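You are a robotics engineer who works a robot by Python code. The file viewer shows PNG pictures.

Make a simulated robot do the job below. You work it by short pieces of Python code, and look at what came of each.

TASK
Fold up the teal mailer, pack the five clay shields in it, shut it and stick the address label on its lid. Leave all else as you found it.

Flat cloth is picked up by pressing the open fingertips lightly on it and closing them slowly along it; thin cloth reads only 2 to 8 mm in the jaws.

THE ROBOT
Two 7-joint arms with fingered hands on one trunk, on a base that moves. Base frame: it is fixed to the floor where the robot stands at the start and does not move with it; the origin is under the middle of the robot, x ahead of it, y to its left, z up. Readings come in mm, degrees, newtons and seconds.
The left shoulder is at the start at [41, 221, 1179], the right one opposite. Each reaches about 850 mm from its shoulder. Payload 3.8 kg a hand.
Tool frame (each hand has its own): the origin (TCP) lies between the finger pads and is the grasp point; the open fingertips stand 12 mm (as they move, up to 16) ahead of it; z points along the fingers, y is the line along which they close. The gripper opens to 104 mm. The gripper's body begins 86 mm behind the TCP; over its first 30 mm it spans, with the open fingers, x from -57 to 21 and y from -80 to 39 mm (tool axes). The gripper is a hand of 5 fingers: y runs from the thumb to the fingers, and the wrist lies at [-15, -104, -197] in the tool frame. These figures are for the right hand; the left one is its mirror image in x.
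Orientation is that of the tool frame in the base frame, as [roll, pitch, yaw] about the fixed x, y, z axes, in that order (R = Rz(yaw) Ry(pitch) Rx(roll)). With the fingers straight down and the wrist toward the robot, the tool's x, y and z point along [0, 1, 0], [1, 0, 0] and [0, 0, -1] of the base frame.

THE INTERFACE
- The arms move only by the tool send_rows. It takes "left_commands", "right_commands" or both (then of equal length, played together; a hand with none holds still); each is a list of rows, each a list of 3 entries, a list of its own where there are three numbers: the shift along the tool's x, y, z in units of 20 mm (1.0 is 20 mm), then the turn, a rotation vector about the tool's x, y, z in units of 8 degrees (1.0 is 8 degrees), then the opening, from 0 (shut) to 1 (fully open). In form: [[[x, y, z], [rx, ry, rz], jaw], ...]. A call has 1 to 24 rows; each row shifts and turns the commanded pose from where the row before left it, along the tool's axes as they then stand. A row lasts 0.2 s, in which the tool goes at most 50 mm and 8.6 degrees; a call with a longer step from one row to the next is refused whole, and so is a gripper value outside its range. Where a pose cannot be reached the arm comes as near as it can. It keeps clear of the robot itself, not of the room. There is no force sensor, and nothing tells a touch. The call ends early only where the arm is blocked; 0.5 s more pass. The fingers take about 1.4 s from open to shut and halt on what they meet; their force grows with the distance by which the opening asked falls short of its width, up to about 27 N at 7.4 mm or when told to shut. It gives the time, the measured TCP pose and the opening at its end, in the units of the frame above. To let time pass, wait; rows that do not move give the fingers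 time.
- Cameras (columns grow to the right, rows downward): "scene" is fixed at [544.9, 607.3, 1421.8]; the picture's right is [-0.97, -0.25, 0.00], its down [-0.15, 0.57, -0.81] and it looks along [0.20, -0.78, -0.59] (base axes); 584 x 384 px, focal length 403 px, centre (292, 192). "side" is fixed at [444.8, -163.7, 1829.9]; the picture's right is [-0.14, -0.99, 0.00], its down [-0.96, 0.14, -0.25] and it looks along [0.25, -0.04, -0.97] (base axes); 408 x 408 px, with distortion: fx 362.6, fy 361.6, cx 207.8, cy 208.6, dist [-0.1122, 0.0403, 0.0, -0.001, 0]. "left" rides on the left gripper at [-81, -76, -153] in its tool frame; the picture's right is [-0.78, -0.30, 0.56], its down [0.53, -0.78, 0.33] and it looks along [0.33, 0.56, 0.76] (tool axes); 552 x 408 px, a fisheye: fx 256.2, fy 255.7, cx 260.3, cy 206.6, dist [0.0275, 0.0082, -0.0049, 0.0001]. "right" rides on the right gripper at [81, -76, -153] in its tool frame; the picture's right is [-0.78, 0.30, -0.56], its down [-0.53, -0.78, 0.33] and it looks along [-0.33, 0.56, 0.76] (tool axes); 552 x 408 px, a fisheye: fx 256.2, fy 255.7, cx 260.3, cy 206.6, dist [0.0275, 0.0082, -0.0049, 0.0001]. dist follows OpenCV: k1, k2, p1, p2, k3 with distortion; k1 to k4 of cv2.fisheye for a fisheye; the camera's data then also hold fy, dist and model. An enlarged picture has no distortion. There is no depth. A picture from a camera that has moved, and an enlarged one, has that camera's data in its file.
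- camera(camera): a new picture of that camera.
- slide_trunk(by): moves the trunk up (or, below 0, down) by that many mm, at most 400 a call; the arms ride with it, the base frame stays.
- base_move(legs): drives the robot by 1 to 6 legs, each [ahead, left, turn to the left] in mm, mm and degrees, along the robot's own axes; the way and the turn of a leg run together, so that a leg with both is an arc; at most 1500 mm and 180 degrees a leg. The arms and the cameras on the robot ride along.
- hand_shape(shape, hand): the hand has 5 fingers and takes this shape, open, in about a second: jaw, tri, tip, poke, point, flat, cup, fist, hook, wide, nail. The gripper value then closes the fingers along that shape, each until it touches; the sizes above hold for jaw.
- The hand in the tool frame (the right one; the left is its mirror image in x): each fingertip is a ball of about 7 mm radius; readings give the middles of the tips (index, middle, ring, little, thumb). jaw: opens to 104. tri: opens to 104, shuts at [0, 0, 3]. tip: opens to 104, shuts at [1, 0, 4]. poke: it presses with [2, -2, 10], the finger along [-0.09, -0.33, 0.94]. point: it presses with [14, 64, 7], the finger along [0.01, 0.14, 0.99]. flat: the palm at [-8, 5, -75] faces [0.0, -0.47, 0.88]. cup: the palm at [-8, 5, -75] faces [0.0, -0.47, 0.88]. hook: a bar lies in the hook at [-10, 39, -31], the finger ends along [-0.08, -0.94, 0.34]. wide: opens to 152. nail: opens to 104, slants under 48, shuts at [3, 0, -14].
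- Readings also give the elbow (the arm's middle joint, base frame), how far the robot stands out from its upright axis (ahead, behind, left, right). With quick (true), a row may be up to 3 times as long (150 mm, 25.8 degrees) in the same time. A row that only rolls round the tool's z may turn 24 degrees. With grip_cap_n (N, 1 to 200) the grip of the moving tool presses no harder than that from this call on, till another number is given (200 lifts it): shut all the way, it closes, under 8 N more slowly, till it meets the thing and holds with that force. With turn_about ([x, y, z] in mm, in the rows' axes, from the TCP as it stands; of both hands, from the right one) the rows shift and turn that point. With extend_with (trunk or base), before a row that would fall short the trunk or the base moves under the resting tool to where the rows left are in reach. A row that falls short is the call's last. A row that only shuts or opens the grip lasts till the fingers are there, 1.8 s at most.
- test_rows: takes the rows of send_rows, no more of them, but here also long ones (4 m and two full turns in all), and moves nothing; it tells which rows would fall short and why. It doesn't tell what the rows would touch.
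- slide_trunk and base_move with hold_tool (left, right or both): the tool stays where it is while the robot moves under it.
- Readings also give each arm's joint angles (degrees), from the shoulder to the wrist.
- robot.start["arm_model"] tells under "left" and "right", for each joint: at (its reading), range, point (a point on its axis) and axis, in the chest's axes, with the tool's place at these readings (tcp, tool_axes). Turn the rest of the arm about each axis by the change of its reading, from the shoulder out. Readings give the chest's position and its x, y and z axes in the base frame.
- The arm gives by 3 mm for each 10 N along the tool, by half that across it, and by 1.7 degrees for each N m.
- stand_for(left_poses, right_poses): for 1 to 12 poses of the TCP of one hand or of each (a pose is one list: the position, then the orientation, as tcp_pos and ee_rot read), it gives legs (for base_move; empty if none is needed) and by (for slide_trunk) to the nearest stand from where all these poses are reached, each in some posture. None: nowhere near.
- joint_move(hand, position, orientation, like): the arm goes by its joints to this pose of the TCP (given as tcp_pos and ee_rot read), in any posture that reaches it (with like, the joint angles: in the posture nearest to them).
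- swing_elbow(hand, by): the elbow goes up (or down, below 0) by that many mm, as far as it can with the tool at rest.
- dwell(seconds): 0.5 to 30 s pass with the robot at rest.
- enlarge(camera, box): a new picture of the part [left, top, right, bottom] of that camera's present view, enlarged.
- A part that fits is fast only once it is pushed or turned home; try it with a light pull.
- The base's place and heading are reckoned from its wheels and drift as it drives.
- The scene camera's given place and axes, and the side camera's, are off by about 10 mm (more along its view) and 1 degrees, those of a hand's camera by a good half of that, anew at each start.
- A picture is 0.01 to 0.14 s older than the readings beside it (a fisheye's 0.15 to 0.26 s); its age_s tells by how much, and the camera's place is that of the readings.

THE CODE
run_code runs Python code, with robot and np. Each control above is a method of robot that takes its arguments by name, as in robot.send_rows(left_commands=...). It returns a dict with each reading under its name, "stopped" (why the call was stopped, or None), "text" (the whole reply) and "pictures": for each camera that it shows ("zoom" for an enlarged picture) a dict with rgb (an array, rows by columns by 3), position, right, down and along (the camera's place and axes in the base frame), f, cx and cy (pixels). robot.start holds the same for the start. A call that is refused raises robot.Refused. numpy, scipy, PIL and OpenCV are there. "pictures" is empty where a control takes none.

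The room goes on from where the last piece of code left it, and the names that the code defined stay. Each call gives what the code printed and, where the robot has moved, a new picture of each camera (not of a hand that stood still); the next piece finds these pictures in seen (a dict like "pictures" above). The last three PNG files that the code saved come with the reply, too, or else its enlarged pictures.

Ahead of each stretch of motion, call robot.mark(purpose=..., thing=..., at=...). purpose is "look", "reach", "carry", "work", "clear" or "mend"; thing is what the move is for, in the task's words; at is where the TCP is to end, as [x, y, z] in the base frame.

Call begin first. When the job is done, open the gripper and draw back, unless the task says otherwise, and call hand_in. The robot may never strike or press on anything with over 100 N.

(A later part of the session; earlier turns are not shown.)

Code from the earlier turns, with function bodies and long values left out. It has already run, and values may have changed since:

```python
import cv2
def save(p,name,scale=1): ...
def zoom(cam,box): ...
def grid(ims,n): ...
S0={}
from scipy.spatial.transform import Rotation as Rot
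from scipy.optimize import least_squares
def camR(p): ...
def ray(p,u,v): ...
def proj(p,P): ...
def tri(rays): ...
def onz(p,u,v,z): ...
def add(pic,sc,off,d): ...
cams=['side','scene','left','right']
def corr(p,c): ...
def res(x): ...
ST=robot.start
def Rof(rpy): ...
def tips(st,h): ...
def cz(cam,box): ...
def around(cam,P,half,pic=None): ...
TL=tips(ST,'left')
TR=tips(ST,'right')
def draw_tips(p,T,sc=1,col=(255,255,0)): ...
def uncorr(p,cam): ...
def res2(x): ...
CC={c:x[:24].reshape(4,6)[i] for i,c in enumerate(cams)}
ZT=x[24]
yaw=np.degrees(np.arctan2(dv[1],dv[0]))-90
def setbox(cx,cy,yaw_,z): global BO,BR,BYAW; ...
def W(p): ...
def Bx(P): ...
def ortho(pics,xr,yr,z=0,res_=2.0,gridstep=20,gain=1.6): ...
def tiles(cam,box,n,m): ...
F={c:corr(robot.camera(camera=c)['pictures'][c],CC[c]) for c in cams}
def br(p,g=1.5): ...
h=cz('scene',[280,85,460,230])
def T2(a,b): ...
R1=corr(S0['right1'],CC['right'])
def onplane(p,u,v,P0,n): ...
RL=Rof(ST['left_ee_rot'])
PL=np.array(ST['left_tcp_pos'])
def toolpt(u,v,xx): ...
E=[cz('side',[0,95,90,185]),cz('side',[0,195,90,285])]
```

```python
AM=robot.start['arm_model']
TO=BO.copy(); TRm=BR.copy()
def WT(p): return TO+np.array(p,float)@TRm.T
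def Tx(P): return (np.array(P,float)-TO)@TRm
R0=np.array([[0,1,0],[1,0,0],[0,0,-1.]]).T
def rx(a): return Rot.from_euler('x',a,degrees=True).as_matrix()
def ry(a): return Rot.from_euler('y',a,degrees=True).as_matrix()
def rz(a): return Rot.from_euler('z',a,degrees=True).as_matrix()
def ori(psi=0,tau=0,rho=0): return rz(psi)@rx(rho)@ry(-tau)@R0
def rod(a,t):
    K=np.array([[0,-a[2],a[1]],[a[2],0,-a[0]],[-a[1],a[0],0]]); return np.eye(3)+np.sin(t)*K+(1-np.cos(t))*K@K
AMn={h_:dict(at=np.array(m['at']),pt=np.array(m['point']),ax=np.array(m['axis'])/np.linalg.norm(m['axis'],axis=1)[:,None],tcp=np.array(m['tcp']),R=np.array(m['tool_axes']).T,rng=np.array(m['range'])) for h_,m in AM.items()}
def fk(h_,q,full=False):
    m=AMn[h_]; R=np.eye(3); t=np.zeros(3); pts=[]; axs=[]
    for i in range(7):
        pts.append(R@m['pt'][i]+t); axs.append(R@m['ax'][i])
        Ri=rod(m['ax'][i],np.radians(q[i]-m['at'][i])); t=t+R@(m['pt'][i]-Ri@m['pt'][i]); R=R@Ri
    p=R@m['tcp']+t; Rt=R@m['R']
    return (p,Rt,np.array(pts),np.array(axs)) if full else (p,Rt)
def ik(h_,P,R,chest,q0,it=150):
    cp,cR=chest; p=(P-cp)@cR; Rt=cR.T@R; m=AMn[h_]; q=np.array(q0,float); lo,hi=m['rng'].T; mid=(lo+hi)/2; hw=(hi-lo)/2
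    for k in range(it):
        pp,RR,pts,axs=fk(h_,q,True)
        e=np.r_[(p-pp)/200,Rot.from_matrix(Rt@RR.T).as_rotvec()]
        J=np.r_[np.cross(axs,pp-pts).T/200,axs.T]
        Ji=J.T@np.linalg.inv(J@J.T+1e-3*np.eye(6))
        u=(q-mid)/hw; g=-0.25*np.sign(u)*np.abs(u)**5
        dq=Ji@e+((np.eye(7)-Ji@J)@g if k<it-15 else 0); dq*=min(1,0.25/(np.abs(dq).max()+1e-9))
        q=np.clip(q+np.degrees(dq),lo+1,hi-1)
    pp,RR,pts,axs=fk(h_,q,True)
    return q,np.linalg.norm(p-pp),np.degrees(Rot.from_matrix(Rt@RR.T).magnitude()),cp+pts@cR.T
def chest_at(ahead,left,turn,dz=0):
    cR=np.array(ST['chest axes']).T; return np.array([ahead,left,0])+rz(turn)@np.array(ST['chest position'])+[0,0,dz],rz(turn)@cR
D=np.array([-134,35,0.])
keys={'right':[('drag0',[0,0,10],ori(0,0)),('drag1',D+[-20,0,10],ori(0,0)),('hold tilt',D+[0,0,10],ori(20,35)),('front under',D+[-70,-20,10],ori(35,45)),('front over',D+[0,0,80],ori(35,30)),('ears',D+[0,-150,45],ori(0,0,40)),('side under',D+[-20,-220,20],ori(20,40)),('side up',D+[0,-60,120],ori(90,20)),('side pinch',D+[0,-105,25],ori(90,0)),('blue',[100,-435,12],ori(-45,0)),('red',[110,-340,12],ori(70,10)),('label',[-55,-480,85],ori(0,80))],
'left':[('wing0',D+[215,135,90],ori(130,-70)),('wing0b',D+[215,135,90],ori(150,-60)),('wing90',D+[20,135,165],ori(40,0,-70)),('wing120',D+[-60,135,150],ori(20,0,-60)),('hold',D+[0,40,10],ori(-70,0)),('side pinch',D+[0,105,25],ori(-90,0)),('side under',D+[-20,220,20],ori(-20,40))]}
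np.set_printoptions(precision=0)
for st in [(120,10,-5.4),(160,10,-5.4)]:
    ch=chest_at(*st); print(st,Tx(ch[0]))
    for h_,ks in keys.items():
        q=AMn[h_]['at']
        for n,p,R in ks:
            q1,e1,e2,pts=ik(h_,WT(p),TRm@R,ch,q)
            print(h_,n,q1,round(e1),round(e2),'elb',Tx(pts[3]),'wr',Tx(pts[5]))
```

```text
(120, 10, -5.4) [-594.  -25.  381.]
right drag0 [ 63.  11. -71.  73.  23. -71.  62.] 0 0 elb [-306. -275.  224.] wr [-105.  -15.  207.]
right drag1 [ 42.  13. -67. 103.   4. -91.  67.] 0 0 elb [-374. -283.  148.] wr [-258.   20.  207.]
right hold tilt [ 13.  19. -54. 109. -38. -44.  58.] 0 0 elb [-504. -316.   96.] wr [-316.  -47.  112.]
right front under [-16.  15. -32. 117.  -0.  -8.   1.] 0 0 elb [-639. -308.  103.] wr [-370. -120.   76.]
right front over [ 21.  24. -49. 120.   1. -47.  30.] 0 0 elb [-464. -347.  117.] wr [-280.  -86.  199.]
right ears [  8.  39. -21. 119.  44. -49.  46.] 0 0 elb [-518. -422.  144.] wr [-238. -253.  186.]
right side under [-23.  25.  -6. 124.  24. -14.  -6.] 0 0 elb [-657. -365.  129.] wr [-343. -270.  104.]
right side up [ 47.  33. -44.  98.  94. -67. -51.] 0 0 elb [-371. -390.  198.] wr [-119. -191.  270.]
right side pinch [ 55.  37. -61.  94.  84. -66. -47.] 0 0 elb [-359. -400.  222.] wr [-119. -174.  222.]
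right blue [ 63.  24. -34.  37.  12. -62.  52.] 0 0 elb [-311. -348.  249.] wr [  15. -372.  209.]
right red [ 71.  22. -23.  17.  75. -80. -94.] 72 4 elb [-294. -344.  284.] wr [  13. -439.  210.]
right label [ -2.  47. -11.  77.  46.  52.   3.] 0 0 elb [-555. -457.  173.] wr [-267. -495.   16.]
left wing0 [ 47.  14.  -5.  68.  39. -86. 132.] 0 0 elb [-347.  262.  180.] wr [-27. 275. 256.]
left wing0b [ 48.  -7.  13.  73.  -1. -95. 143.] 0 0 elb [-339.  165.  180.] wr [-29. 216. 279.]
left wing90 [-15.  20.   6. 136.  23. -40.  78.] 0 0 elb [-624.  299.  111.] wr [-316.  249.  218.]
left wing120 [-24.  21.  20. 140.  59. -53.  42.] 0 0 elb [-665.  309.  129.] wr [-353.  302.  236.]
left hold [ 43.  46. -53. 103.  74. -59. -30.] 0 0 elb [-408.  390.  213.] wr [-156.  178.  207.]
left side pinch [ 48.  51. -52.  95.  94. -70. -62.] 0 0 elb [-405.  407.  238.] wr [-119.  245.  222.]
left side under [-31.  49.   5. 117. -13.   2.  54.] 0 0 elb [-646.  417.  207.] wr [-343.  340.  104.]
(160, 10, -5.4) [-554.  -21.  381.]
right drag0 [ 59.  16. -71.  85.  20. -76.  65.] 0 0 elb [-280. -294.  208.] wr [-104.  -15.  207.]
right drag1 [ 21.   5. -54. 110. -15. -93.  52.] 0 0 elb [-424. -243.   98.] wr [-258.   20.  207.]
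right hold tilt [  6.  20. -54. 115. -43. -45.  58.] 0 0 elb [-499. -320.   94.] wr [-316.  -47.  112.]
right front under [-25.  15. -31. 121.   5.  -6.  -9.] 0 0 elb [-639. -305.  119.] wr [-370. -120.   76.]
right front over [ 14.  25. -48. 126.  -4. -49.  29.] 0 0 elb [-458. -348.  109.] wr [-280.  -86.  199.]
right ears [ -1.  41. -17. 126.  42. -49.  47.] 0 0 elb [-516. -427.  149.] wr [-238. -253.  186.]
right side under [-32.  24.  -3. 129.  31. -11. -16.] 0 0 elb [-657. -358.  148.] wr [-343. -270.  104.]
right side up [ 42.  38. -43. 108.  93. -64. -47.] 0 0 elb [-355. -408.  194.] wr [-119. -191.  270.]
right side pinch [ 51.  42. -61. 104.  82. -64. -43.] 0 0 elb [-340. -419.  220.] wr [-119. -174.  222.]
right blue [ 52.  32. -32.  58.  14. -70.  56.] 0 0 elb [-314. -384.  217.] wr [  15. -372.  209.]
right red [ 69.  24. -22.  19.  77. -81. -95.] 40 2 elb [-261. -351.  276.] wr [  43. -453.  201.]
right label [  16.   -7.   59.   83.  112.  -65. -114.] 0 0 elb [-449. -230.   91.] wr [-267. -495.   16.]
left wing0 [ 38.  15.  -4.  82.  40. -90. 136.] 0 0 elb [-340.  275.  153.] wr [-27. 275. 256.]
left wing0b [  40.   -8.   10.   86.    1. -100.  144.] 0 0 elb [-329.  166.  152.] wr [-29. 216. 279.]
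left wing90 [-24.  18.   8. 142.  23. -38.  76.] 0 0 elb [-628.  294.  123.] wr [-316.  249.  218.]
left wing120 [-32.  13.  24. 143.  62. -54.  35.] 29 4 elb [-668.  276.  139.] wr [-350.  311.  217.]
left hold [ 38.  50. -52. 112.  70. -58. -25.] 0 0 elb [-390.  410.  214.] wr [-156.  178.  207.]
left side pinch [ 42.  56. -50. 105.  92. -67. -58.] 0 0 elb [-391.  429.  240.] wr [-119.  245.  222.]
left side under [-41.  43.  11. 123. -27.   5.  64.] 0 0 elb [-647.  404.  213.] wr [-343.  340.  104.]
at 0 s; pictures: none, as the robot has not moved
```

```python
from scipy.spatial.transform import Slerp
np.set_printoptions(precision=1)
# ---------- box model (mid-plane, z=-1.5 under the top face) ----------
def mir(P): return [(a,-b) for a,b in P]
ear=lambda s:[(s*70,106),(s*70,165),(s*73,168),(s*116,168),(s*129,143),(s*131.5,106)]
wing=[(137,98),(138,107),(143,118),(152,128),(170,142),(192,156),(237,156),(257,98)]
PAN={'base':(None,None,None,[(-67,-108.5),(67,-108.5),(67,108.5),(-67,108.5)]),
'F':('base',(-67,0),(0,1),[(-67,-106),(-67,106),(-134,106),(-134,-106)]),
'B':('base',(67,0),(0,-1),[(67,-106),(67,106),(133.5,106),(133.5,-106)]),
'lid':('B',(133.5,0),(0,-1),[(133.5,-98),(133.5,98),(264.5,98),(264.5,-98)]),
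'tk':('lid',(264.5,0),(0,-1),[(264.5,-93),(264.5,93),(303,93),(318,87),(325,71),(325,-71),(318,-87),(303,-93)])}
for sfx,sg in (('L',1),('R',-1)):
    m=(lambda P:P) if sg>0 else mir
    PAN['eF'+sfx]=('F',(0,106*sg),(sg,0),m(ear(-1))); PAN['eB'+sfx]=('B',(0,106*sg),(sg,0),m(ear(1)))
    PAN['w'+sfx]=('lid',(0,98*sg),(sg,0),m(wing))
    PAN['o'+sfx]=('base',(0,108.5*sg),(sg,0),m([(-68,108.5),(68,108.5),(68,177),(-68,177)]))
    PAN['s'+sfx]=('o'+sfx,(0,177*sg),(sg,0),m([(-63.5,177),(63.5,177),(63.5,183.3),(-63.5,183.3)]))
    PAN['i'+sfx]=('s'+sfx,(0,183.3*sg),(sg,0),m([(-63.5,183.3),(63.5,183.3),(61,248),(48,248),(46,251.5),(24,251.5),(22,248),(-22,248),(-24,251.5),(-46,251.5),(-48,248),(-61,248)]))
def ptf(n,ang):
    par,o,ax,_=PAN[n]
    if par is None: return np.eye(3),np.zeros(3)
    Rp,tp=ptf(par,ang); Ri=rod(np.array([*ax,0.]),np.radians(ang.get(n,0))); o=np.array([*o,-1.5])
    return Rp@Ri,tp+Rp@(o-Ri@o)
def ppt(n,ang,x,y,z=-1.5):
    R,t=ptf(n,ang); return R@np.array([x,y,z])+t
def poly(n,ang,z=-1.5):
    R,t=ptf(n,ang); return np.array([[a,b,z] for a,b in PAN[n][3]])@R.T+t
def pdist(n,ang,P):
    R,t=ptf(n,ang); Q=(P-t)@R; V=np.array(PAN[n][3],float); A_=V; B_=np.roll(V,-1,0); d=B_-A_
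    q=Q[:,None,:2]-A_; s=np.clip((q*d).sum(2)/(d*d).sum(1),0,1); e=np.linalg.norm(q-s[...,None]*d,axis=2).min(1)
    with np.errstate(all='ignore'):
        c=((A_[:,1]>Q[:,None,1])!=(B_[:,1]>Q[:,None,1]))&(Q[:,None,0]<d[:,0]*(Q[:,None,1]-A_[:,1])/d[:,1]+A_[:,0])
    e[c.sum(1)%2==1]=0
    return np.hypot(e,Q[:,2]+1.5)-1.5
# ---------- hand model (right; left mirrored) ----------
DIG={'ix':([(13,33,-80),(10,57,-46),(9,63,-19),(6,58.5,2.6)],(6,7,4)),'md':([(-7,36,-78),(-15,63,-42),(-15,65,-16),(-11,58.8,4.3)],(-11,7,4)),
'rg':([(-27,33,-80),(-33,59,-43),(-33,64,-18),(-28,59.5,0.3)],(-27,8,0)),'lt':([(-48,24,-80),(-50,39,-49),(-49,50,-31),(-43,56.7,-19)],(-42,10,-12)),
'th':([(3,-30,-90),(2,-42,-54),(-2,-53,-21),(0,-59.3,2.3)],(0,-8,3))}
def tiploc(h_,d,g):
    o=np.array(DIG[d][0][3],float); c=np.array(DIG[d][1],float); p=c+(o-c)*g
    return p*[-1 if h_=='left' else 1,1,1]
def handsph(h_,g):
    S=[];N=[]
    def cap(a,b,r1,r2,n,k=4):
        for s in np.linspace(0,1,k): S.append([*(np.array(a)*(1-s)+np.array(b)*s),r1*(1-s)+r2*s]); N.append(n)
    for d,(ch,c) in DIG.items():
        ch=np.array(ch,float); t=tiploc('right',d,g); a=ch[3]-ch[0]; b=t-ch[0]
        Rr=Rot.align_vectors([b],[a])[0].as_matrix(); ch=ch[0]+(ch-ch[0])@Rr.T*np.linalg.norm(b)/np.linalg.norm(a)
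        rr=[15,12,10,7] if d=='th' else [10,9.5,8.5,7]
        for i in range(3): cap(ch[i],ch[i+1],rr[i],rr[i+1],d+str(i),5)
    for xx,yy in ((10,28),(-8,30),(-27,28),(-45,19)): cap((xx,yy,-86),(-15+(xx+15)*.75,-42,-120),13,17,'palm',6)
    cap((-15,-55,-132),(-15,-104,-197),35,42,'wrist',4); cap((-45,-104,-197),(15,-104,-197),38,38,'wrist',3)
    cap((20,-76,-160),(75,-82,-162),10,10,'cam',4); cap((85,-83,-163),(85,-83,-163),27,27,'cam',1)
    S=np.array(S)
    if h_=='left': S[:,0]*=-1
    return S,N
OBST={'table':([-175,-575,-40],[347,264,-3]),'oven':([-28,348,0],[264,700,231]),'cab':([-97,313,-800],[350,800,-2]),'disp':([-58,-535,0],[73,-424,92]),'wallR':([-1500,-700,-900],[400,-577,1500]),'wallB':([350,-700,-900],[450,900,1500])}
def clear(h_,pose,ang=None,skip=(),top=4):
    p,R,g=pose; S,N=handsph(h_,g); P=p+S[:,:3]@R.T; out=[]
    Pt=Tx(P)
    for n,(lo,hi) in OBST.items():
        q=np.maximum(np.array(lo)-Pt,Pt-np.array(hi)); d=np.linalg.norm(np.maximum(q,0),axis=1)+np.minimum(q.max(1),0)-S[:,3]; i=d.argmin(); out.append((round(d[i],1),n,N[i]))
    u=np.array([148,0,266])/304.4; q=Pt-[157,0,-3]; s_=np.clip(q@u,0,305); c=np.array([157,0,-3])+s_[:,None]*u; c[:,1]=np.clip(Pt[:,1],-573,-156)
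    d=np.linalg.norm(Pt-c,axis=1)-S[:,3]-3; i=d.argmin(); out.append((round(d[i],1),'sheet',N[i]))
    if ang is not None:
        Pb=Bx(P)
        for n in PAN:
            d=pdist(n,ang,Pb)-S[:,3]; i=d.argmin(); out.append((round(d[i],1),n,N[i]))
    return [(float(a),b,c) for a,b,c in sorted(o for o in out if o[1] not in skip)[:top]]
def hh(pl,pr):
    A_,Na=handsph('left',pl[2]); B_,Nb=handsph('right',pr[2])
    d=np.linalg.norm((pl[0]+A_[:,:3]@pl[1].T)[:,None]-(pr[0]+B_[:,:3]@pr[1].T),axis=2)-A_[:,3:4]-B_[:,3]
    i,j=np.unravel_index(d.argmin(),d.shape); return round(float(d[i,j]),1),Na[i],Nb[j]
# ---------- motion ----------
CMD={}; LAST={}
def meas(h_,r=None):
    r=r or LAST['r']; return np.array(r[h_+'_tcp_pos'],float),Rof(r[h_+'_ee_rot'])
def sync(r,g=None):
    LAST['r']=r
    for h_ in ('left','right'): CMD[h_]=(*meas(h_,r),CMD[h_][2] if h_ in CMD else 1.0)
sync(ST)
def PB(p,R,g): return (W(p),BR@R,g)
def PTb(p,R,g): return (WT(p),TRm@R,g)
def PD(h_,d,p,R,g): return (W(p)-BR@R@tiploc(h_,d,g),BR@R,g)
def seg(a,b,v=35,w=8.0,n=None,gv=0.16):
    dr=Rot.from_matrix(a[1].T@b[1]).as_rotvec()
    if n is None: n=int(max(1,np.ceil(max(np.linalg.norm(b[0]-a[0])/v,np.degrees(np.linalg.norm(dr))/w,abs(b[2]-a[2])/gv)-1e-6)))
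    return [(a[0]+(b[0]-a[0])*s,a[1]@Rot.from_rotvec(dr*s).as_matrix(),a[2]+(b[2]-a[2])*s) for s in np.arange(1,n+1)/n]
def path(a,wps,v=35,w=8.0):
    out=[]
    for b in wps:
        if len(b)==2: b,vv=b
        else: vv=v
        out+=seg(a,b,vv,w); a=b
    return out
def smooth(a,ps,k=2):
    L=[a]+list(ps)
    for _ in range(k):
        L=[L[0]]+[((L[i-1][0]+2*L[i][0]+L[i+1][0])/4,Rot.from_matrix([L[i-1][1],L[i][1],L[i+1][1]]).mean([1,2,1]).as_matrix(),L[i][2]) for i in range(1,len(L)-1)]+[L[-1]]
    return L[1:]
def torows(a,ps):
    rows=[]
    for b in ps:
        rows.append([[float(x) for x in a[1].T@(b[0]-a[0])/20],[float(x) for x in np.degrees(Rot.from_matrix(a[1].T@b[1]).as_rotvec())/8],float(np.clip(b[2],0,1))]); a=b
    return rows
def report():
    r=LAST['r']
    for h_ in ('left','right'):
        p,R=meas(h_); c=CMD[h_]
        print(h_,'tcpB',Bx(p),'err',(p-c[0])@BR,'rot',np.degrees(Rot.from_matrix(R@c[1].T).as_rotvec())@BR,'gap',r[h_+'_finger_gap'],'q',np.round(r[h_+'_joint angles']),'elbT',np.round(Tx(r[h_+'_elbow'])))
def run(L=None,Rr=None,**kw):
    P={'left':list(L or []),'right':list(Rr or [])}; n=max(len(v) for v in P.values())
    for h_ in P:
        if P[h_]: P[h_]+=[P[h_][-1]]*(n-len(P[h_]))
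    nc=int(np.ceil(n/24)); k=int(np.ceil(n/nc))
    for i in range(0,n,k):
        a={h_+'_commands':torows(CMD[h_],P[h_][i:i+k]) for h_ in P if P[h_]}
        r=robot.send_rows(**a,**kw); LAST['r']=r
        for h_ in P:
            if P[h_]: CMD[h_]=P[h_][i:i+k][-1]
        if r['stopped']:
            print('STOPPED',r['stopped'],r['text'][:600]); break
    report(); return r
def test(L=None,Rr=None):
    a={}
    for h_,ps in (('left',L),('right',Rr)):
        if ps:
            idx=np.unique(np.round(np.linspace(0,len(ps)-1,min(24,len(ps)))).astype(int))
            print(h_,len(ps),robot.test_rows(**{h_+'_commands':torows(CMD[h_],[ps[i] for i in idx])})['text'][:500])
def mark(purpose,thing,pose): robot.mark(purpose=purpose,thing=thing,at=[float(x) for x in (pose[0] if isinstance(pose,tuple) else pose)])
robot.mark(purpose='reach',thing='teal mailer',at=[715.,-20.,990.])
r=robot.base_move(legs=[[125,18,-5.3]]); print(r['text']); sync(r)
```

```text
t: 1.8
left_tcp_pos: [717.2, -20.4, 990.9]
left_ee_rot: [180.0, 0.1, 84.5]
left_finger_gap: 103.6
left_shape: jaw
left_fingertips: [[-5.3, 58.1, 2.2], [11.2, 58.6, 4.2], [27.4, 60.3, 0.6], [43.2, 56.7, -19.0], [-0.9, -59.1, 2.0]]
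left_joint angles: [60.6, 8.7, -41.0, 88.7, 17.9, -96.3, 40.5]
left_elbow: [434.7, 231.0, 1029.3]
right_tcp_pos: [503.9, -447.1, 1000.5]
right_ee_rot: [179.9, 0.0, 84.5]
right_finger_gap: 103.6
right_shape: jaw
right_fingertips: [[5.9, 57.5, 2.5], [-11.1, 58.8, 4.4], [-28.5, 58.4, 0.1], [-43.3, 56.6, -19.5], [-0.3, -59.4, 2.5]]
right_joint angles: [0.6, 51.5, 31.7, 122.6, 57.8, -91.0, 8.4]
right_elbow: [130.4, -448.5, 1008.1]
trunk travel left (down, up): [-255.0, 202.0]
robot x, y, heading: [126.5, 11.6, -5.4]
stands out: [670.0, 371.0, 317.0, 529.0]
chest position: [124.3, 12.6, 1182.2]
chest axes: [[0.9898, -0.0953, -0.1064], [0.0958, 0.9954, 0.0], [0.1059, -0.0102, 0.9943]]
at 2 s; pictures: scene, right, left, side
```

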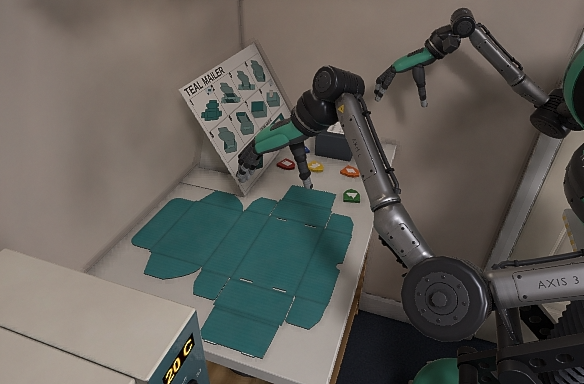

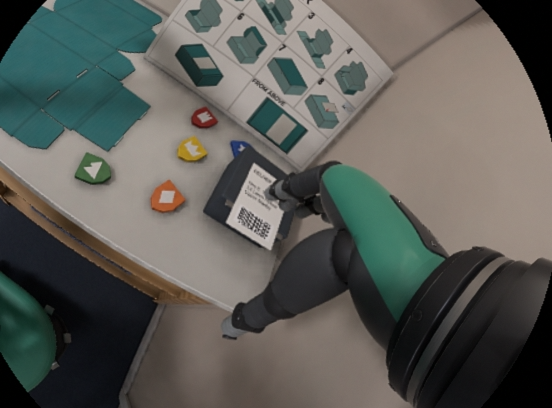

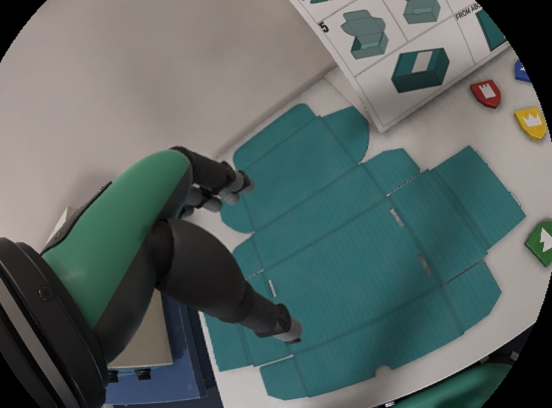

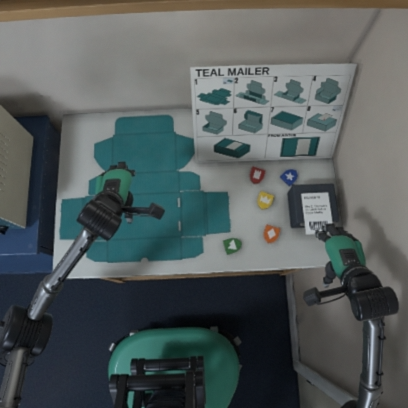

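```python
ODO=np.zeros(3)  # true->reckoned shift x,y and yaw about the table centre, applied to the fixed cameras
def fixcam(p,cam):
    q=corr(p,CC[cam])
    if cam in ('side','scene'):
        Rz_=rz(ODO[2]); q['position']=TO0+Rz_@(q['position']-TO0)+[ODO[0],ODO[1],0]
        for k in ('right','down','along'): q[k]=Rz_@q[k]
    return q
TO0=TO.copy(); TR0=TRm.copy()
def cz(cam,box): return fixcam(zoom(cam,[int(b) for b in box]),cam)
def full(cam): return fixcam(robot.camera(camera=cam)['pictures'][cam],cam)
def look(cam,P,half):
    p=full(cam); u,v=proj(p,P)[0]; H,Wd=p['rgb'].shape[:2]; hy=half*H/Wd if cam=='scene' else half
    u=np.clip(u,half,Wd-half); v=np.clip(v,hy,H-hy); return cz(cam,[u-half,v-hy,u+half,v+hy])
def overlay(p,ang=None,sc=2,gain=1.5,hands=(),names_=None,z=-1.5):
    im=cv2.resize(br(p,gain),None,fx=sc,fy=sc,interpolation=cv2.INTER_CUBIC)
    if ang is not None:
        for n in (names_ or PAN):
            V=W(poly(n,ang,z)); V=np.vstack([np.linspace(V[i],V[(i+1)%len(V)],8) for i in range(len(V))])
            if ((V-p['position'])@p['along']).min()<10: continue
            uv=proj(p,V)*sc-0.5; cv2.polylines(im,[np.round(np.clip(uv,-9000,9000)*8).astype(np.int32)],True,(255,255,0),1,cv2.LINE_AA,3)
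    for h_ in hands:
        for P in tips(LAST['r'],h_):
            d=(P-p['position'])@p['along']
            if d>20:
                u,v=proj(p,P)[0]*sc
                if abs(u)<5000 and abs(v)<5000: cv2.circle(im,(int(u),int(v)),int(7*p['f']/d*sc),(255,60,255),1,cv2.LINE_AA)
    return im
pl=cz('left',[200,80,520,400]); pr=cz('right',[0,20,200,220]); ps=cz('scene',[200,40,460,211])
save(overlay(pl,{},z=0),'a.png'); save(overlay(pr,{},z=0),'b.png'); save(overlay(ps,{},hands=('left','right'),z=0),'c.png')
```

```text
at 2 s; pictures: a.png, b.png, c.png
```

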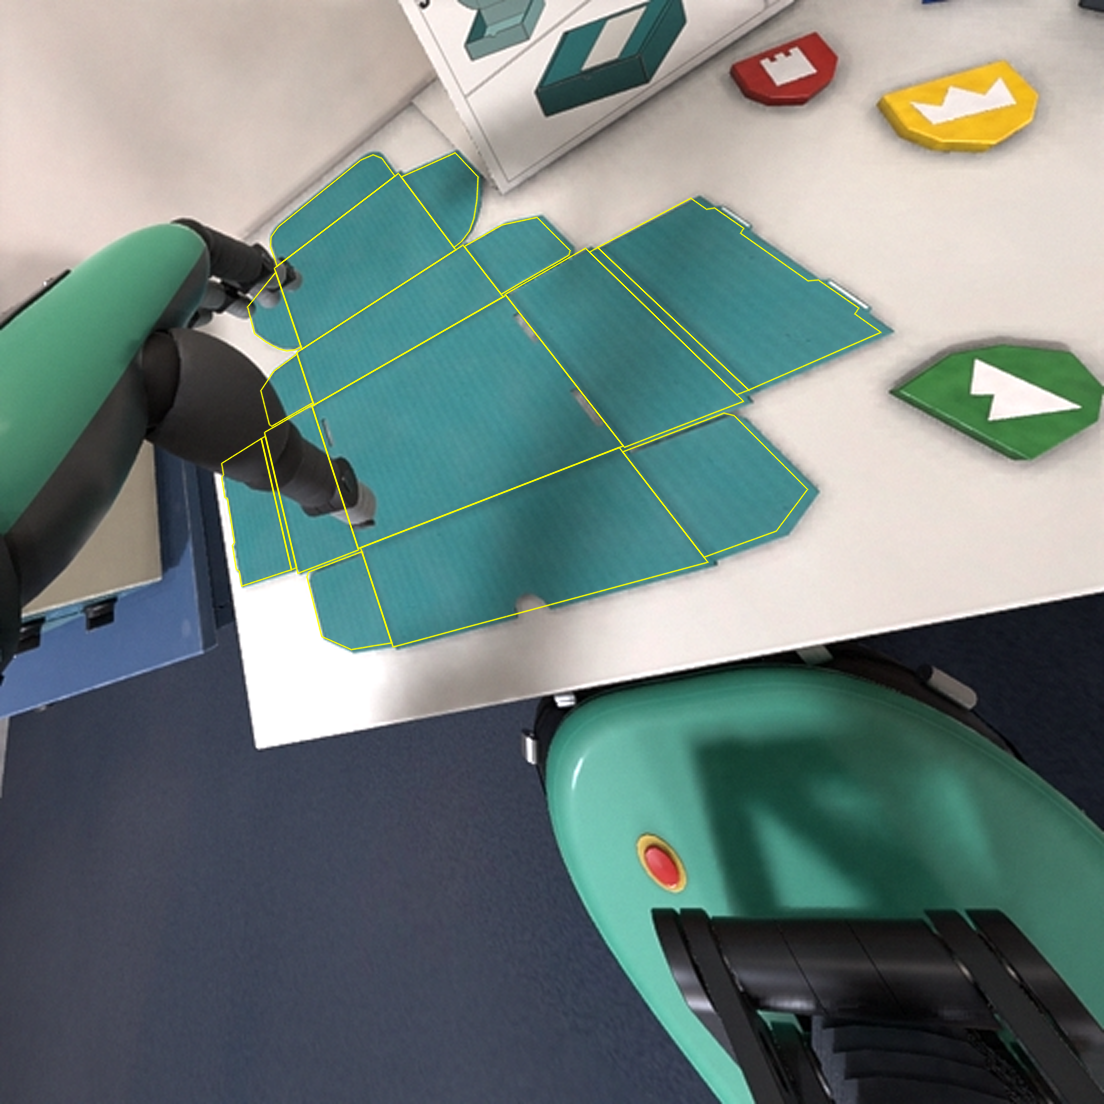

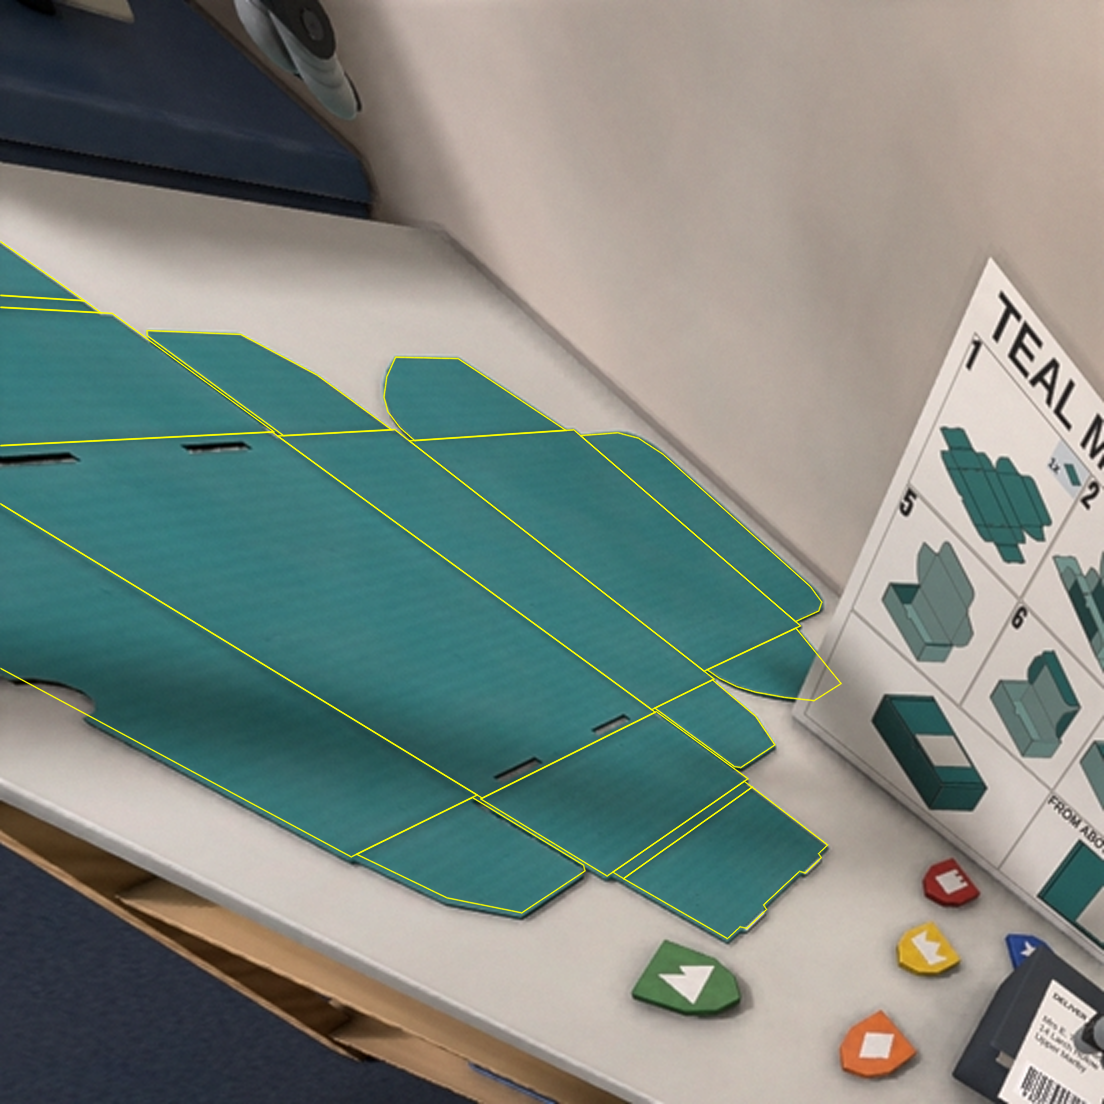

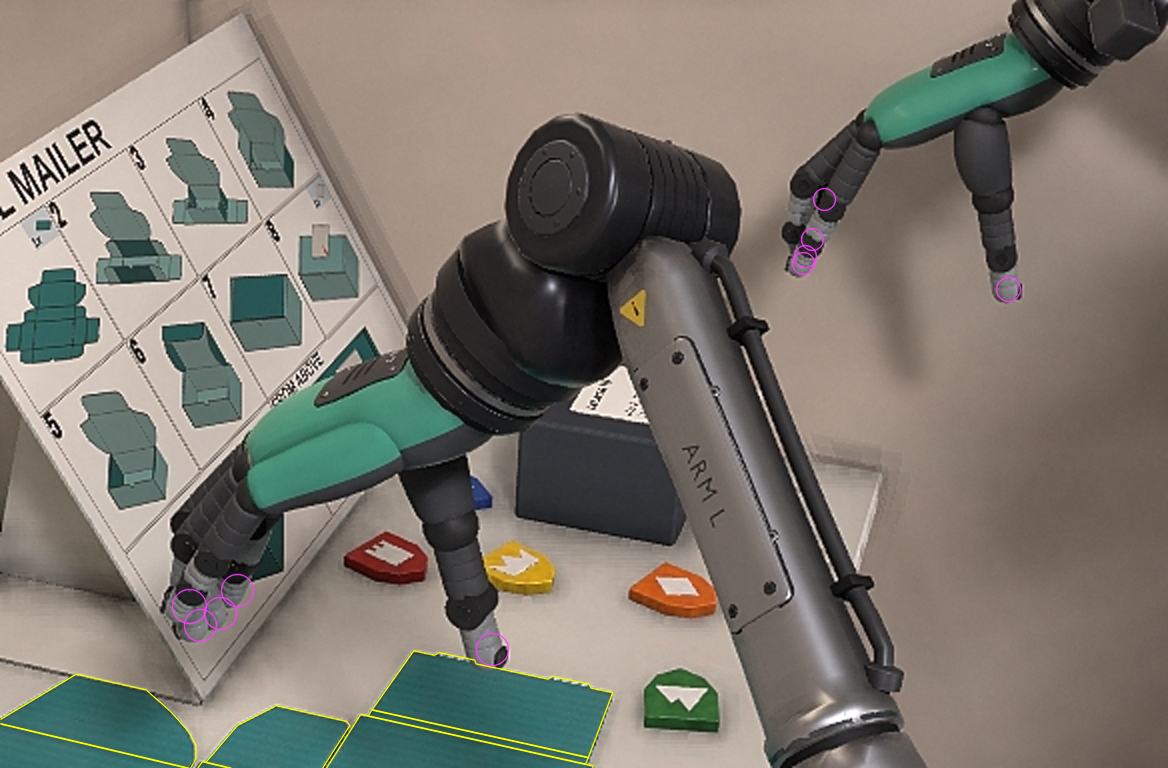

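```python
KP=dict(iRF=(-61,-248),iRB=(61,-248),eRF=(-116,-168),eRB=(116,-168),fR=(-134,-106),sRF=(-35.3,-102),sRB=(35.3,-102),sLB=(35.3,102),sLF=(-35.3,102),wL=(237,156),eLB=(116,168),eLF=(-116,168),iLF=(-61,248),iLB=(61,248),fL=(-134,106))
ob=[(pl,k,u/2,v/2) for k,(u,v) in dict(iRF=(894,331),iRB=(700,197),eRF=(819,491),fR=(717,563),sRF=(586,407),sRB=(526,328),sLB=(327,432),eRB=(542,215)).items()]
ob+=[(pr,k,u/2,v/2) for k,(u,v) in dict(iRF=(731,941),iRB=(829,847),eRF=(522,918),fR=(354,861),sRF=(518,769),sRB=(611,725),sLB=(217,447),wL=(459,357),eLB=(241,332)).items()]
def rr(x): return np.concatenate([proj(p,TO0+[x[0],x[1],x[3]]+rz(x[2])@TR0@[*KP[k],0])[0]-[u,v] for p,k,u,v in ob])
s=least_squares(rr,np.zeros(4)); print(np.round(s.x,2),np.sqrt(np.mean(s.fun**2)))
ODO=s.x[:3].copy(); TO=TO0+[ODO[0],ODO[1],0]; TRm=rz(ODO[2])@TR0; TYAW=yaw+ODO[2]
setbox(TO[0],TO[1],TYAW,TO[2])
# table front edge from the side camera
p=look('side',WT([-175,60,0]),60); save(ortho([p],(-200,-120),(-100,200),z=-3,res_=4,gridstep=10,gain=1.2),'a.png')
save(overlay(look('right',WT([-175,-60,0]),40),{},z=0),'b.png')
```

```text
[-2.4 -2.5  0.1  2. ] 0.6148709476248416
at 2 s; pictures: a.png, b.png
```

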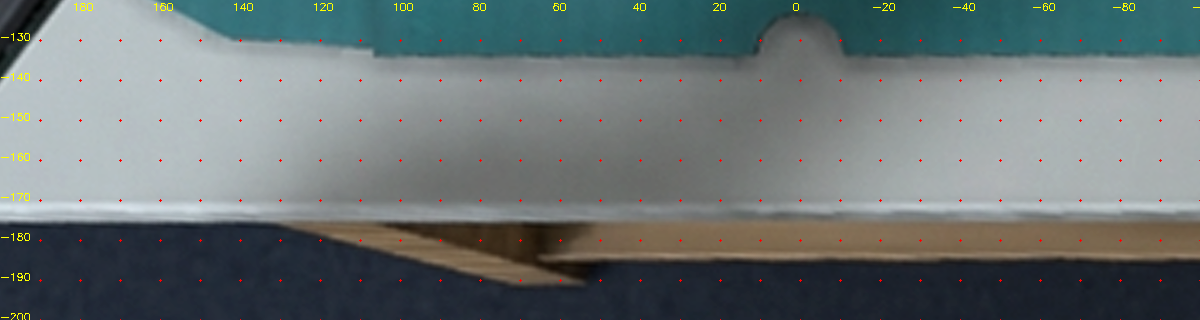

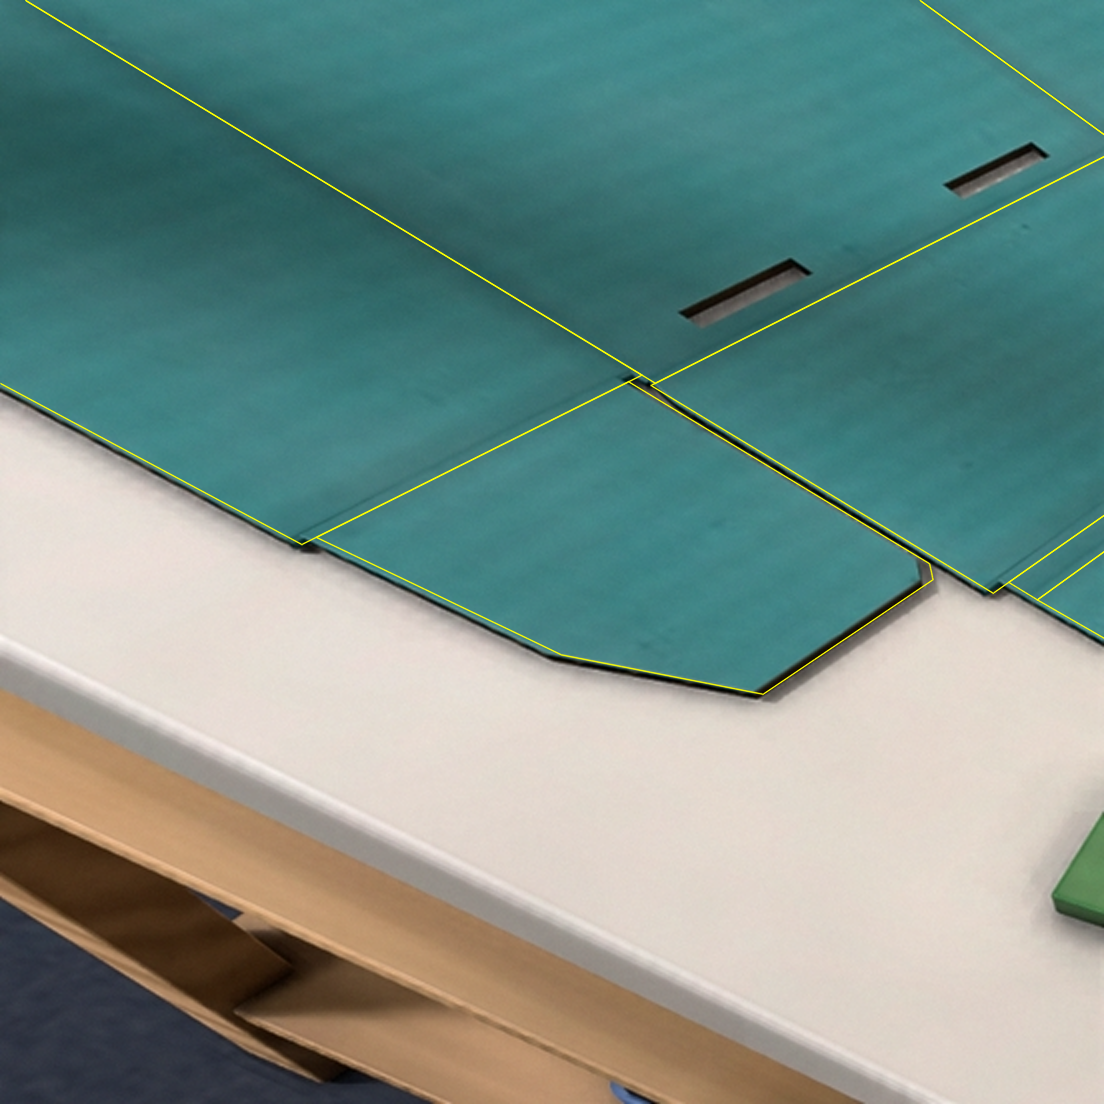

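```python
def chest():
    r=LAST['r']; return np.array(r['chest position']),np.array(r['chest axes']).T
def simik(h_,ps,every=1):
    q=np.array(LAST['r'][h_+'_joint angles']); worst=0
    for i,p in enumerate(ps):
        q,e1,e2,pts=ik(h_,p[0],p[1],chest(),q,it=40)
        if i%every==0 or i==len(ps)-1 or e1>2 or e2>1: print(i,np.round(q),round(e1),round(e2),'elb',np.round(Tx(pts[3])),'wr',np.round(Tx(pts[5])))
def chk(h_,ps,ang=None,skip=(),every=1):
    for i,p in enumerate(ps):
        if i%every==0 or i==len(ps)-1: print(i,np.round(Bx(p[0])),clear(h_,p,ang[i] if isinstance(ang,list) else ang,skip,3))
def pair(L,Rr):
    L=L or [CMD['left']]; Rr=Rr or [CMD['right']]; n=max(len(L),len(Rr)); o=[hh(L[min(i,len(L)-1)],Rr[min(i,len(Rr)-1)]) for i in range(n)]; i=int(np.argmin([a[0] for a in o])); print('hands',i,o[i])
Rl=ori(125,-65)
Lpre=(WT([62,232,85])-TRm@Rl@tiploc('left','md',1),TRm@Rl,1.0)
L=smooth(CMD['left'],path(CMD['left'],[PTb([20,150,170],ori(70,-30),1.0),Lpre]))
Rh=PB([-24,0,45],ori(0,1.5),0.53)
Rr=smooth(CMD['right'],path(CMD['right'],[(PTb([-70,-150,140],ori(0,0),0.7),25),(Rh,20)]))
print(len(L),len(Rr)); simik('left',L,3); chk('left',L,{},every=3); simik('right',Rr,4); chk('right',Rr,{},every=4); pair(L,Rr); test(L,Rr)
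```

```text
19 23
0 [ 73.  19. -57.  87.  35. -93.  58.] 0 0 elb [-282.  273.  279.] wr [-91.  28. 388.]
3 [ 96.  27. -88.  81.  66. -85.  83.] 0 0 elb [-276.  309.  379.] wr [-59.  61. 394.]
6 [ 99.  29. -92.  73.  77. -88.  94.] 0 0 elb [-279.  315.  390.] wr [-24. 107. 396.]
9 [ 99.  30. -92.  64.  85. -91. 104.] 0 0 elb [-282.  323.  388.] wr [  6. 163. 392.]
12 [ 93.  35. -85.  62.  89. -87. 114.] 0 0 elb [-294.  346.  366.] wr [ 13. 227. 375.]
15 [ 85.  40. -75.  62.  90. -80. 126.] 0 0 elb [-310.  368.  338.] wr [  7. 282. 350.]
18 [ 75.  44. -63.  63.  90. -72. 138.] 0 0 elb [-330.  384.  307.] wr [ -6. 323. 318.]
0 [  6.  18. 187.] [(172.7, 'B', 'md2'), (172.7, 'base', 'md2'), (175.7, 'table', 'md2')]
3 [ 10.  62. 181.] [(157.3, 'base', 'md2'), (157.7, 'B', 'md2'), (157.7, 'oL', 'md2')]
6 [ 15. 106. 176.] [(142.6, 'oL', 'md2'), (144.6, 'sL', 'md2'), (145.0, 'eBL', 'md2')]
9 [ 22. 147. 169.] [(111.4, 'oven', 'rg0'), (128.8, 'iL', 'md2'), (129.4, 'sL', 'md2')]
12 [ 41. 174. 160.] [(81.6, 'oven', 'palm'), (110.2, 'iL', 'md2'), (113.2, 'table', 'md2')]
15 [ 62. 197. 150.] [(53.1, 'oven', 'palm'), (92.6, 'iL', 'md2'), (95.6, 'table', 'md2')]
18 [ 83. 221. 140.] [(22.8, 'oven', 'wrist'), (78.0, 'iL', 'md2'), (81.0, 'table', 'md2')]
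0 [-12.  65.  33. 124.  64. -79.  19.] 0 0 elb [-560. -512.  266.] wr [-266. -434.  391.]
4 [ -9. 104.  10. 127.  68. -51.  52.] 0 0 elb [-504. -523.  441.] wr [-235. -344.  373.]
8 [-36. 126.  31. 124.  64. -46.  76.] 0 0 elb [-411. -470.  496.] wr [-205. -255.  355.]
12 [-51. 141.  46. 115.  62. -50.  87.] 0 0 elb [-338. -410.  488.] wr [-176. -168.  335.]
15 [-64. 146.  55. 108.  57. -56.  90.] 5 1 elb [-305. -384.  449.] wr [-161. -124.  308.]
16 [-65. 146.  57. 106.  56. -56.  91.] 30 3 elb [-303. -384.  444.] wr [-151. -124.  311.]
17 [-65. 146.  57. 104.  55. -56.  92.] 60 7 elb [-303. -384.  444.] wr [-140. -129.  315.]
18 [-65. 146.  58. 102.  55. -56.  94.] 89 10 elb [-303. -384.  444.] wr [-131. -133.  318.]
19 [-65. 146.  58. 100.  54. -56.  96.] 118 13 elb [-303. -384.  444.] wr [-123. -138.  320.]
20 [-65. 146.  58.  99.  53. -56.  97.] 145 15 elb [-303. -384.  444.] wr [-115. -142.  322.]
21 [-65. 146.  58.  97.  52. -57.  99.] 173 18 elb [-303. -384.  444.] wr [-109. -147.  324.]
22 [-65. 146.  57.  96.  51. -57. 101.] 199 21 elb [-303. -384.  444.] wr [-103. -151.  326.]
0 [-161. -419.  194.] [(75.0, 'wallR', 'wrist'), (100.9, 'disp', 'md2'), (185.9, 'table', 'md2')]
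4 [-131. -330.  176.] [(101.7, 'disp', 'rg2'), (164.6, 'wallR', 'wrist'), (167.9, 'table', 'md2')]
8 [-100. -240.  158.] [(146.8, 'iR', 'md2'), (149.8, 'table', 'md2'), (156.1, 'sR', 'ix2')]
12 [ -71. -153.  138.] [(127.0, 'oR', 'md2'), (127.6, 'sR', 'md2'), (128.4, 'iR', 'md2')]
16 [-52. -90. 102.] [(91.2, 'base', 'md2'), (91.5, 'oR', 'md2'), (92.0, 'F', 'th2')]
20 [-33. -30.  64.] [(53.6, 'F', 'th2'), (53.6, 'base', 'md2'), (56.6, 'table', 'md2')]
22 [-24.  -0.  45.] [(34.5, 'base', 'th2'), (35.2, 'F', 'th2'), (37.5, 'table', 'th2')]
hands 22 (173.4, 'palm', 'cam')
left 19 every row is in reach
left fingertips at the last pose, as now bent (base frame): [[813.0, 212.0, 888.0], [798.0, 203.0, 886.0], [782.0, 198.0, 887.0], [761.0, 205.0, 898.0], [832.0, 167.0, 994.0]]
right 23 every row is in reach
right fingertips at the last pose, as now bent (base frame): [[748.0, -20.0, 845.0], [748.0, -37.0, 844.0], [746.0, -54.0, 848.0], [742.0, -68.0, 867.0], [631.0, -15.0, 843.0]]
at 2 s; pictures: scene, side
```

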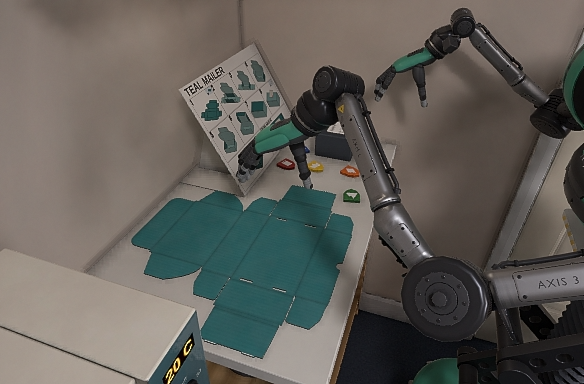

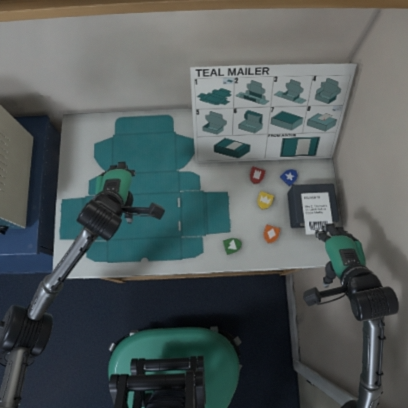

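```python
Rl=ori(122,-52)
Lpre=(WT([58,232,95])-TRm@Rl@tiploc('left','md',1),TRm@Rl,1.0)
L=smooth(CMD['left'],path(CMD['left'],[PTb([20,150,165],ori(70,-25),1.0),Lpre]))
Rh=PB([-24,0,38],ori(0,1.5),0.53)
Rr=smooth(CMD['right'],path(CMD['right'],[(PTb([-70,-150,130],ori(0,0),0.7),26),(Rh,22)]))
chk('left',L[-1:],{}); pair(L,Rr); test(L,Rr)
mark('reach','teal mailer',Rh)
r=run(L,Rr)
print(r['right_fingertips']); print(Bx(tips(r,'right')))
```

```text
0 [ 85. 210. 144.] [(47.6, 'oven', 'palm'), (88.0, 'iL', 'md2'), (91.0, 'table', 'md2')]
hands 21 (164.2, 'palm', 'cam')
left 18 every row is in reach
left fingertips at the last pose, as now bent (base frame): [[810.0, 211.0, 898.0], [795.0, 203.0, 897.0], [778.0, 199.0, 898.0], [759.0, 204.0, 912.0], [837.0, 145.0, 991.0]]
right 22 every row is in reach
right fingertips at the last pose, as now bent (base frame): [[748.0, -20.0, 837.0], [748.0, -37.0, 836.0], [746.0, -54.0, 840.0], [742.0, -68.0, 859.0], [631.0, -15.0, 835.0]]
left tcpB [ 86.9 209.9 142.4] err [ 2.1 -0.1 -1.6] rot [0.3 0.1 0.2] gap 103.6 q [  65.   13.   -8.   54.   28. -104.  125.] elbT [-288.  264.  250.]
right tcpB [-24.3   0.9  37.2] err [-0.3  0.9 -0.8] rot [ 0.   0.2 -0.1] gap 55.4 q [ 46.   7. -50.  86.   6. -81.  50.] elbT [-347. -258.  166.]
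[[5.8, 34.2, 3.9], [-10.4, 35.1, 4.1], [-26.7, 35.2, -0.1], [-42.6, 37.9, -13.1], [0.4, -36.5, 3.5]]
[[ 10.    6.6  34.1]
 [ 10.9  -9.6  33.9]
 [ 10.9 -25.9  38.1]
 [ 13.2 -41.8  51.2]
 [-60.7   1.3  32.9]]
at 7 s; pictures: scene, right, left, side
```

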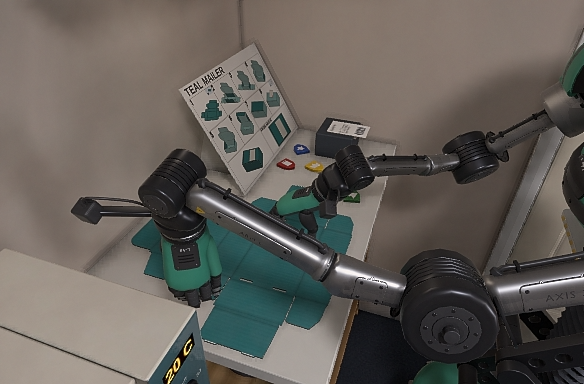

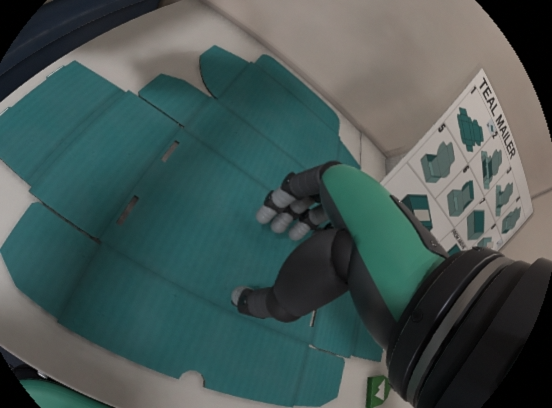

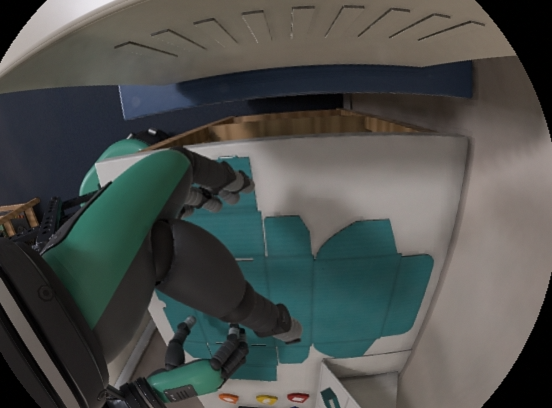

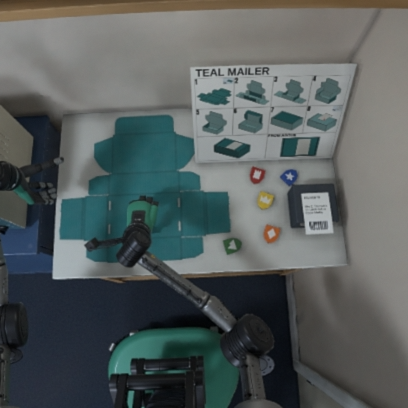

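```python
Rp=PB([-22,0,8.5],ori(0,0.7),0.53)
mark('reach','teal mailer',Rp)
r=run(None,path(CMD['right'],[(PB([-22,0,16],ori(0,0.7),0.53),11),(Rp,4)]))
print(r['right_fingertips']); print(Bx(tips(r,'right')))
```

```text
left tcpB [ 86.7 211.  143.8] err [ 1.9  1.  -0.2] rot [0.3 0.1 0.2] gap 103.6 q [  65.   13.   -8.   54.   28. -104.  125.] elbT [-288.  264.  250.]
right tcpB [-20.5   0.   13.3] err [1.5 0.  4.8] rot [-0.  -0.2 -0.2] gap 55.7 q [ 45.   7. -51.  82.   5. -78.  50.] elbT [-352. -252.  160.]
[[5.8, 34.2, 3.9], [-10.4, 35.1, 4.1], [-26.7, 35.2, -0.1], [-42.6, 37.9, -13.1], [0.4, -36.5, 3.5]]
[[ 13.8   5.7  10. ]
 [ 14.6 -10.5   9.8]
 [ 14.6 -26.8  14. ]
 [ 17.1 -42.7  27. ]
 [-56.9   0.5   9.2]]
at 8 s; pictures: scene, right, side
```

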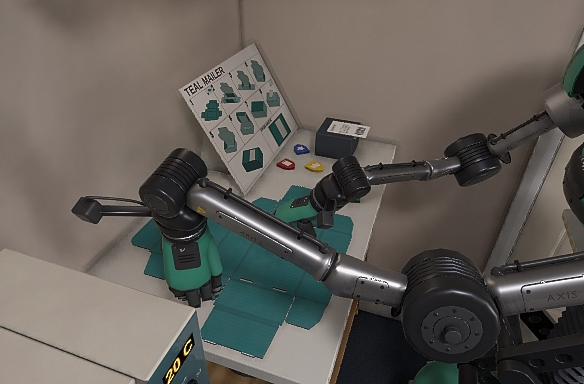

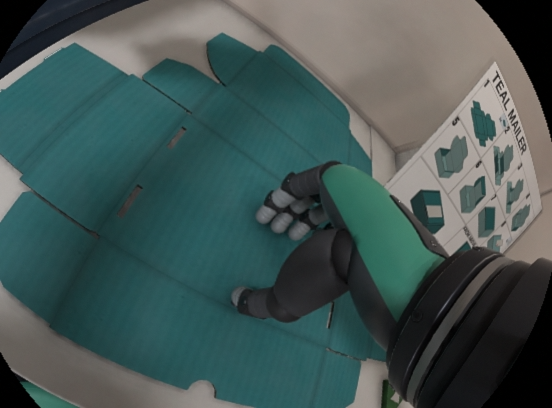

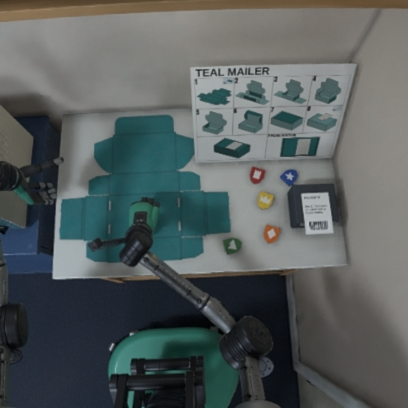

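```python
DZ=2.3
def fixcam(p,cam):
    q=corr(p,CC[cam])
    if cam in ('side','scene'):
        Rz_=rz(ODO[2]); q['position']=TO0+Rz_@(q['position']-TO0)+[ODO[0],ODO[1],DZ]
        for k in ('right','down','along'): q[k]=Rz_@q[k]
    return q
TO=TO+[0,0,DZ]; setbox(TO[0],TO[1],TYAW,TO[2])
Ro=ori(0,0.7); z0=8.6
wps=[(PB([-22+dx,dy,z0],Ro,0.53),v) for dx,dy,v in [(0,4,5),(-2,20,10),(-7,33,13),(-20,38,14),(-120,38,20),(-138,38,9)]]
Rr=path(CMD['right'],wps)
mark('carry','teal mailer',Rr[-1])
r=run(None,Rr)
setbox(*WT([-138,38,0])[:2],TYAW,TO[2])
ps=cz('side',[30,130,240,340]); pr=cz('right',[40,40,380,380])
save(overlay(ps,{},z=0,sc=2.5),'a.png'); save(overlay(pr,{},z=0),'b.png')
```

```text
left tcpB [ 87. 211. 141.] err [ 2.2  1.  -0.7] rot [0.3 0.1 0.1] gap 103.6 q [  65.   13.   -8.   54.   28. -104.  125.] elbT [-288.  264.  251.]
right tcpB [-158.3   39.5   10.3] err [1.7 1.5 1.7] rot [ 0.1 -0.2 -0.1] gap 51.0 q [ 32.   9. -60. 106.  -6. -92.  60.] elbT [-404. -263.  119.]
at 11 s; pictures: scene, right, side, a.png, b.png
```

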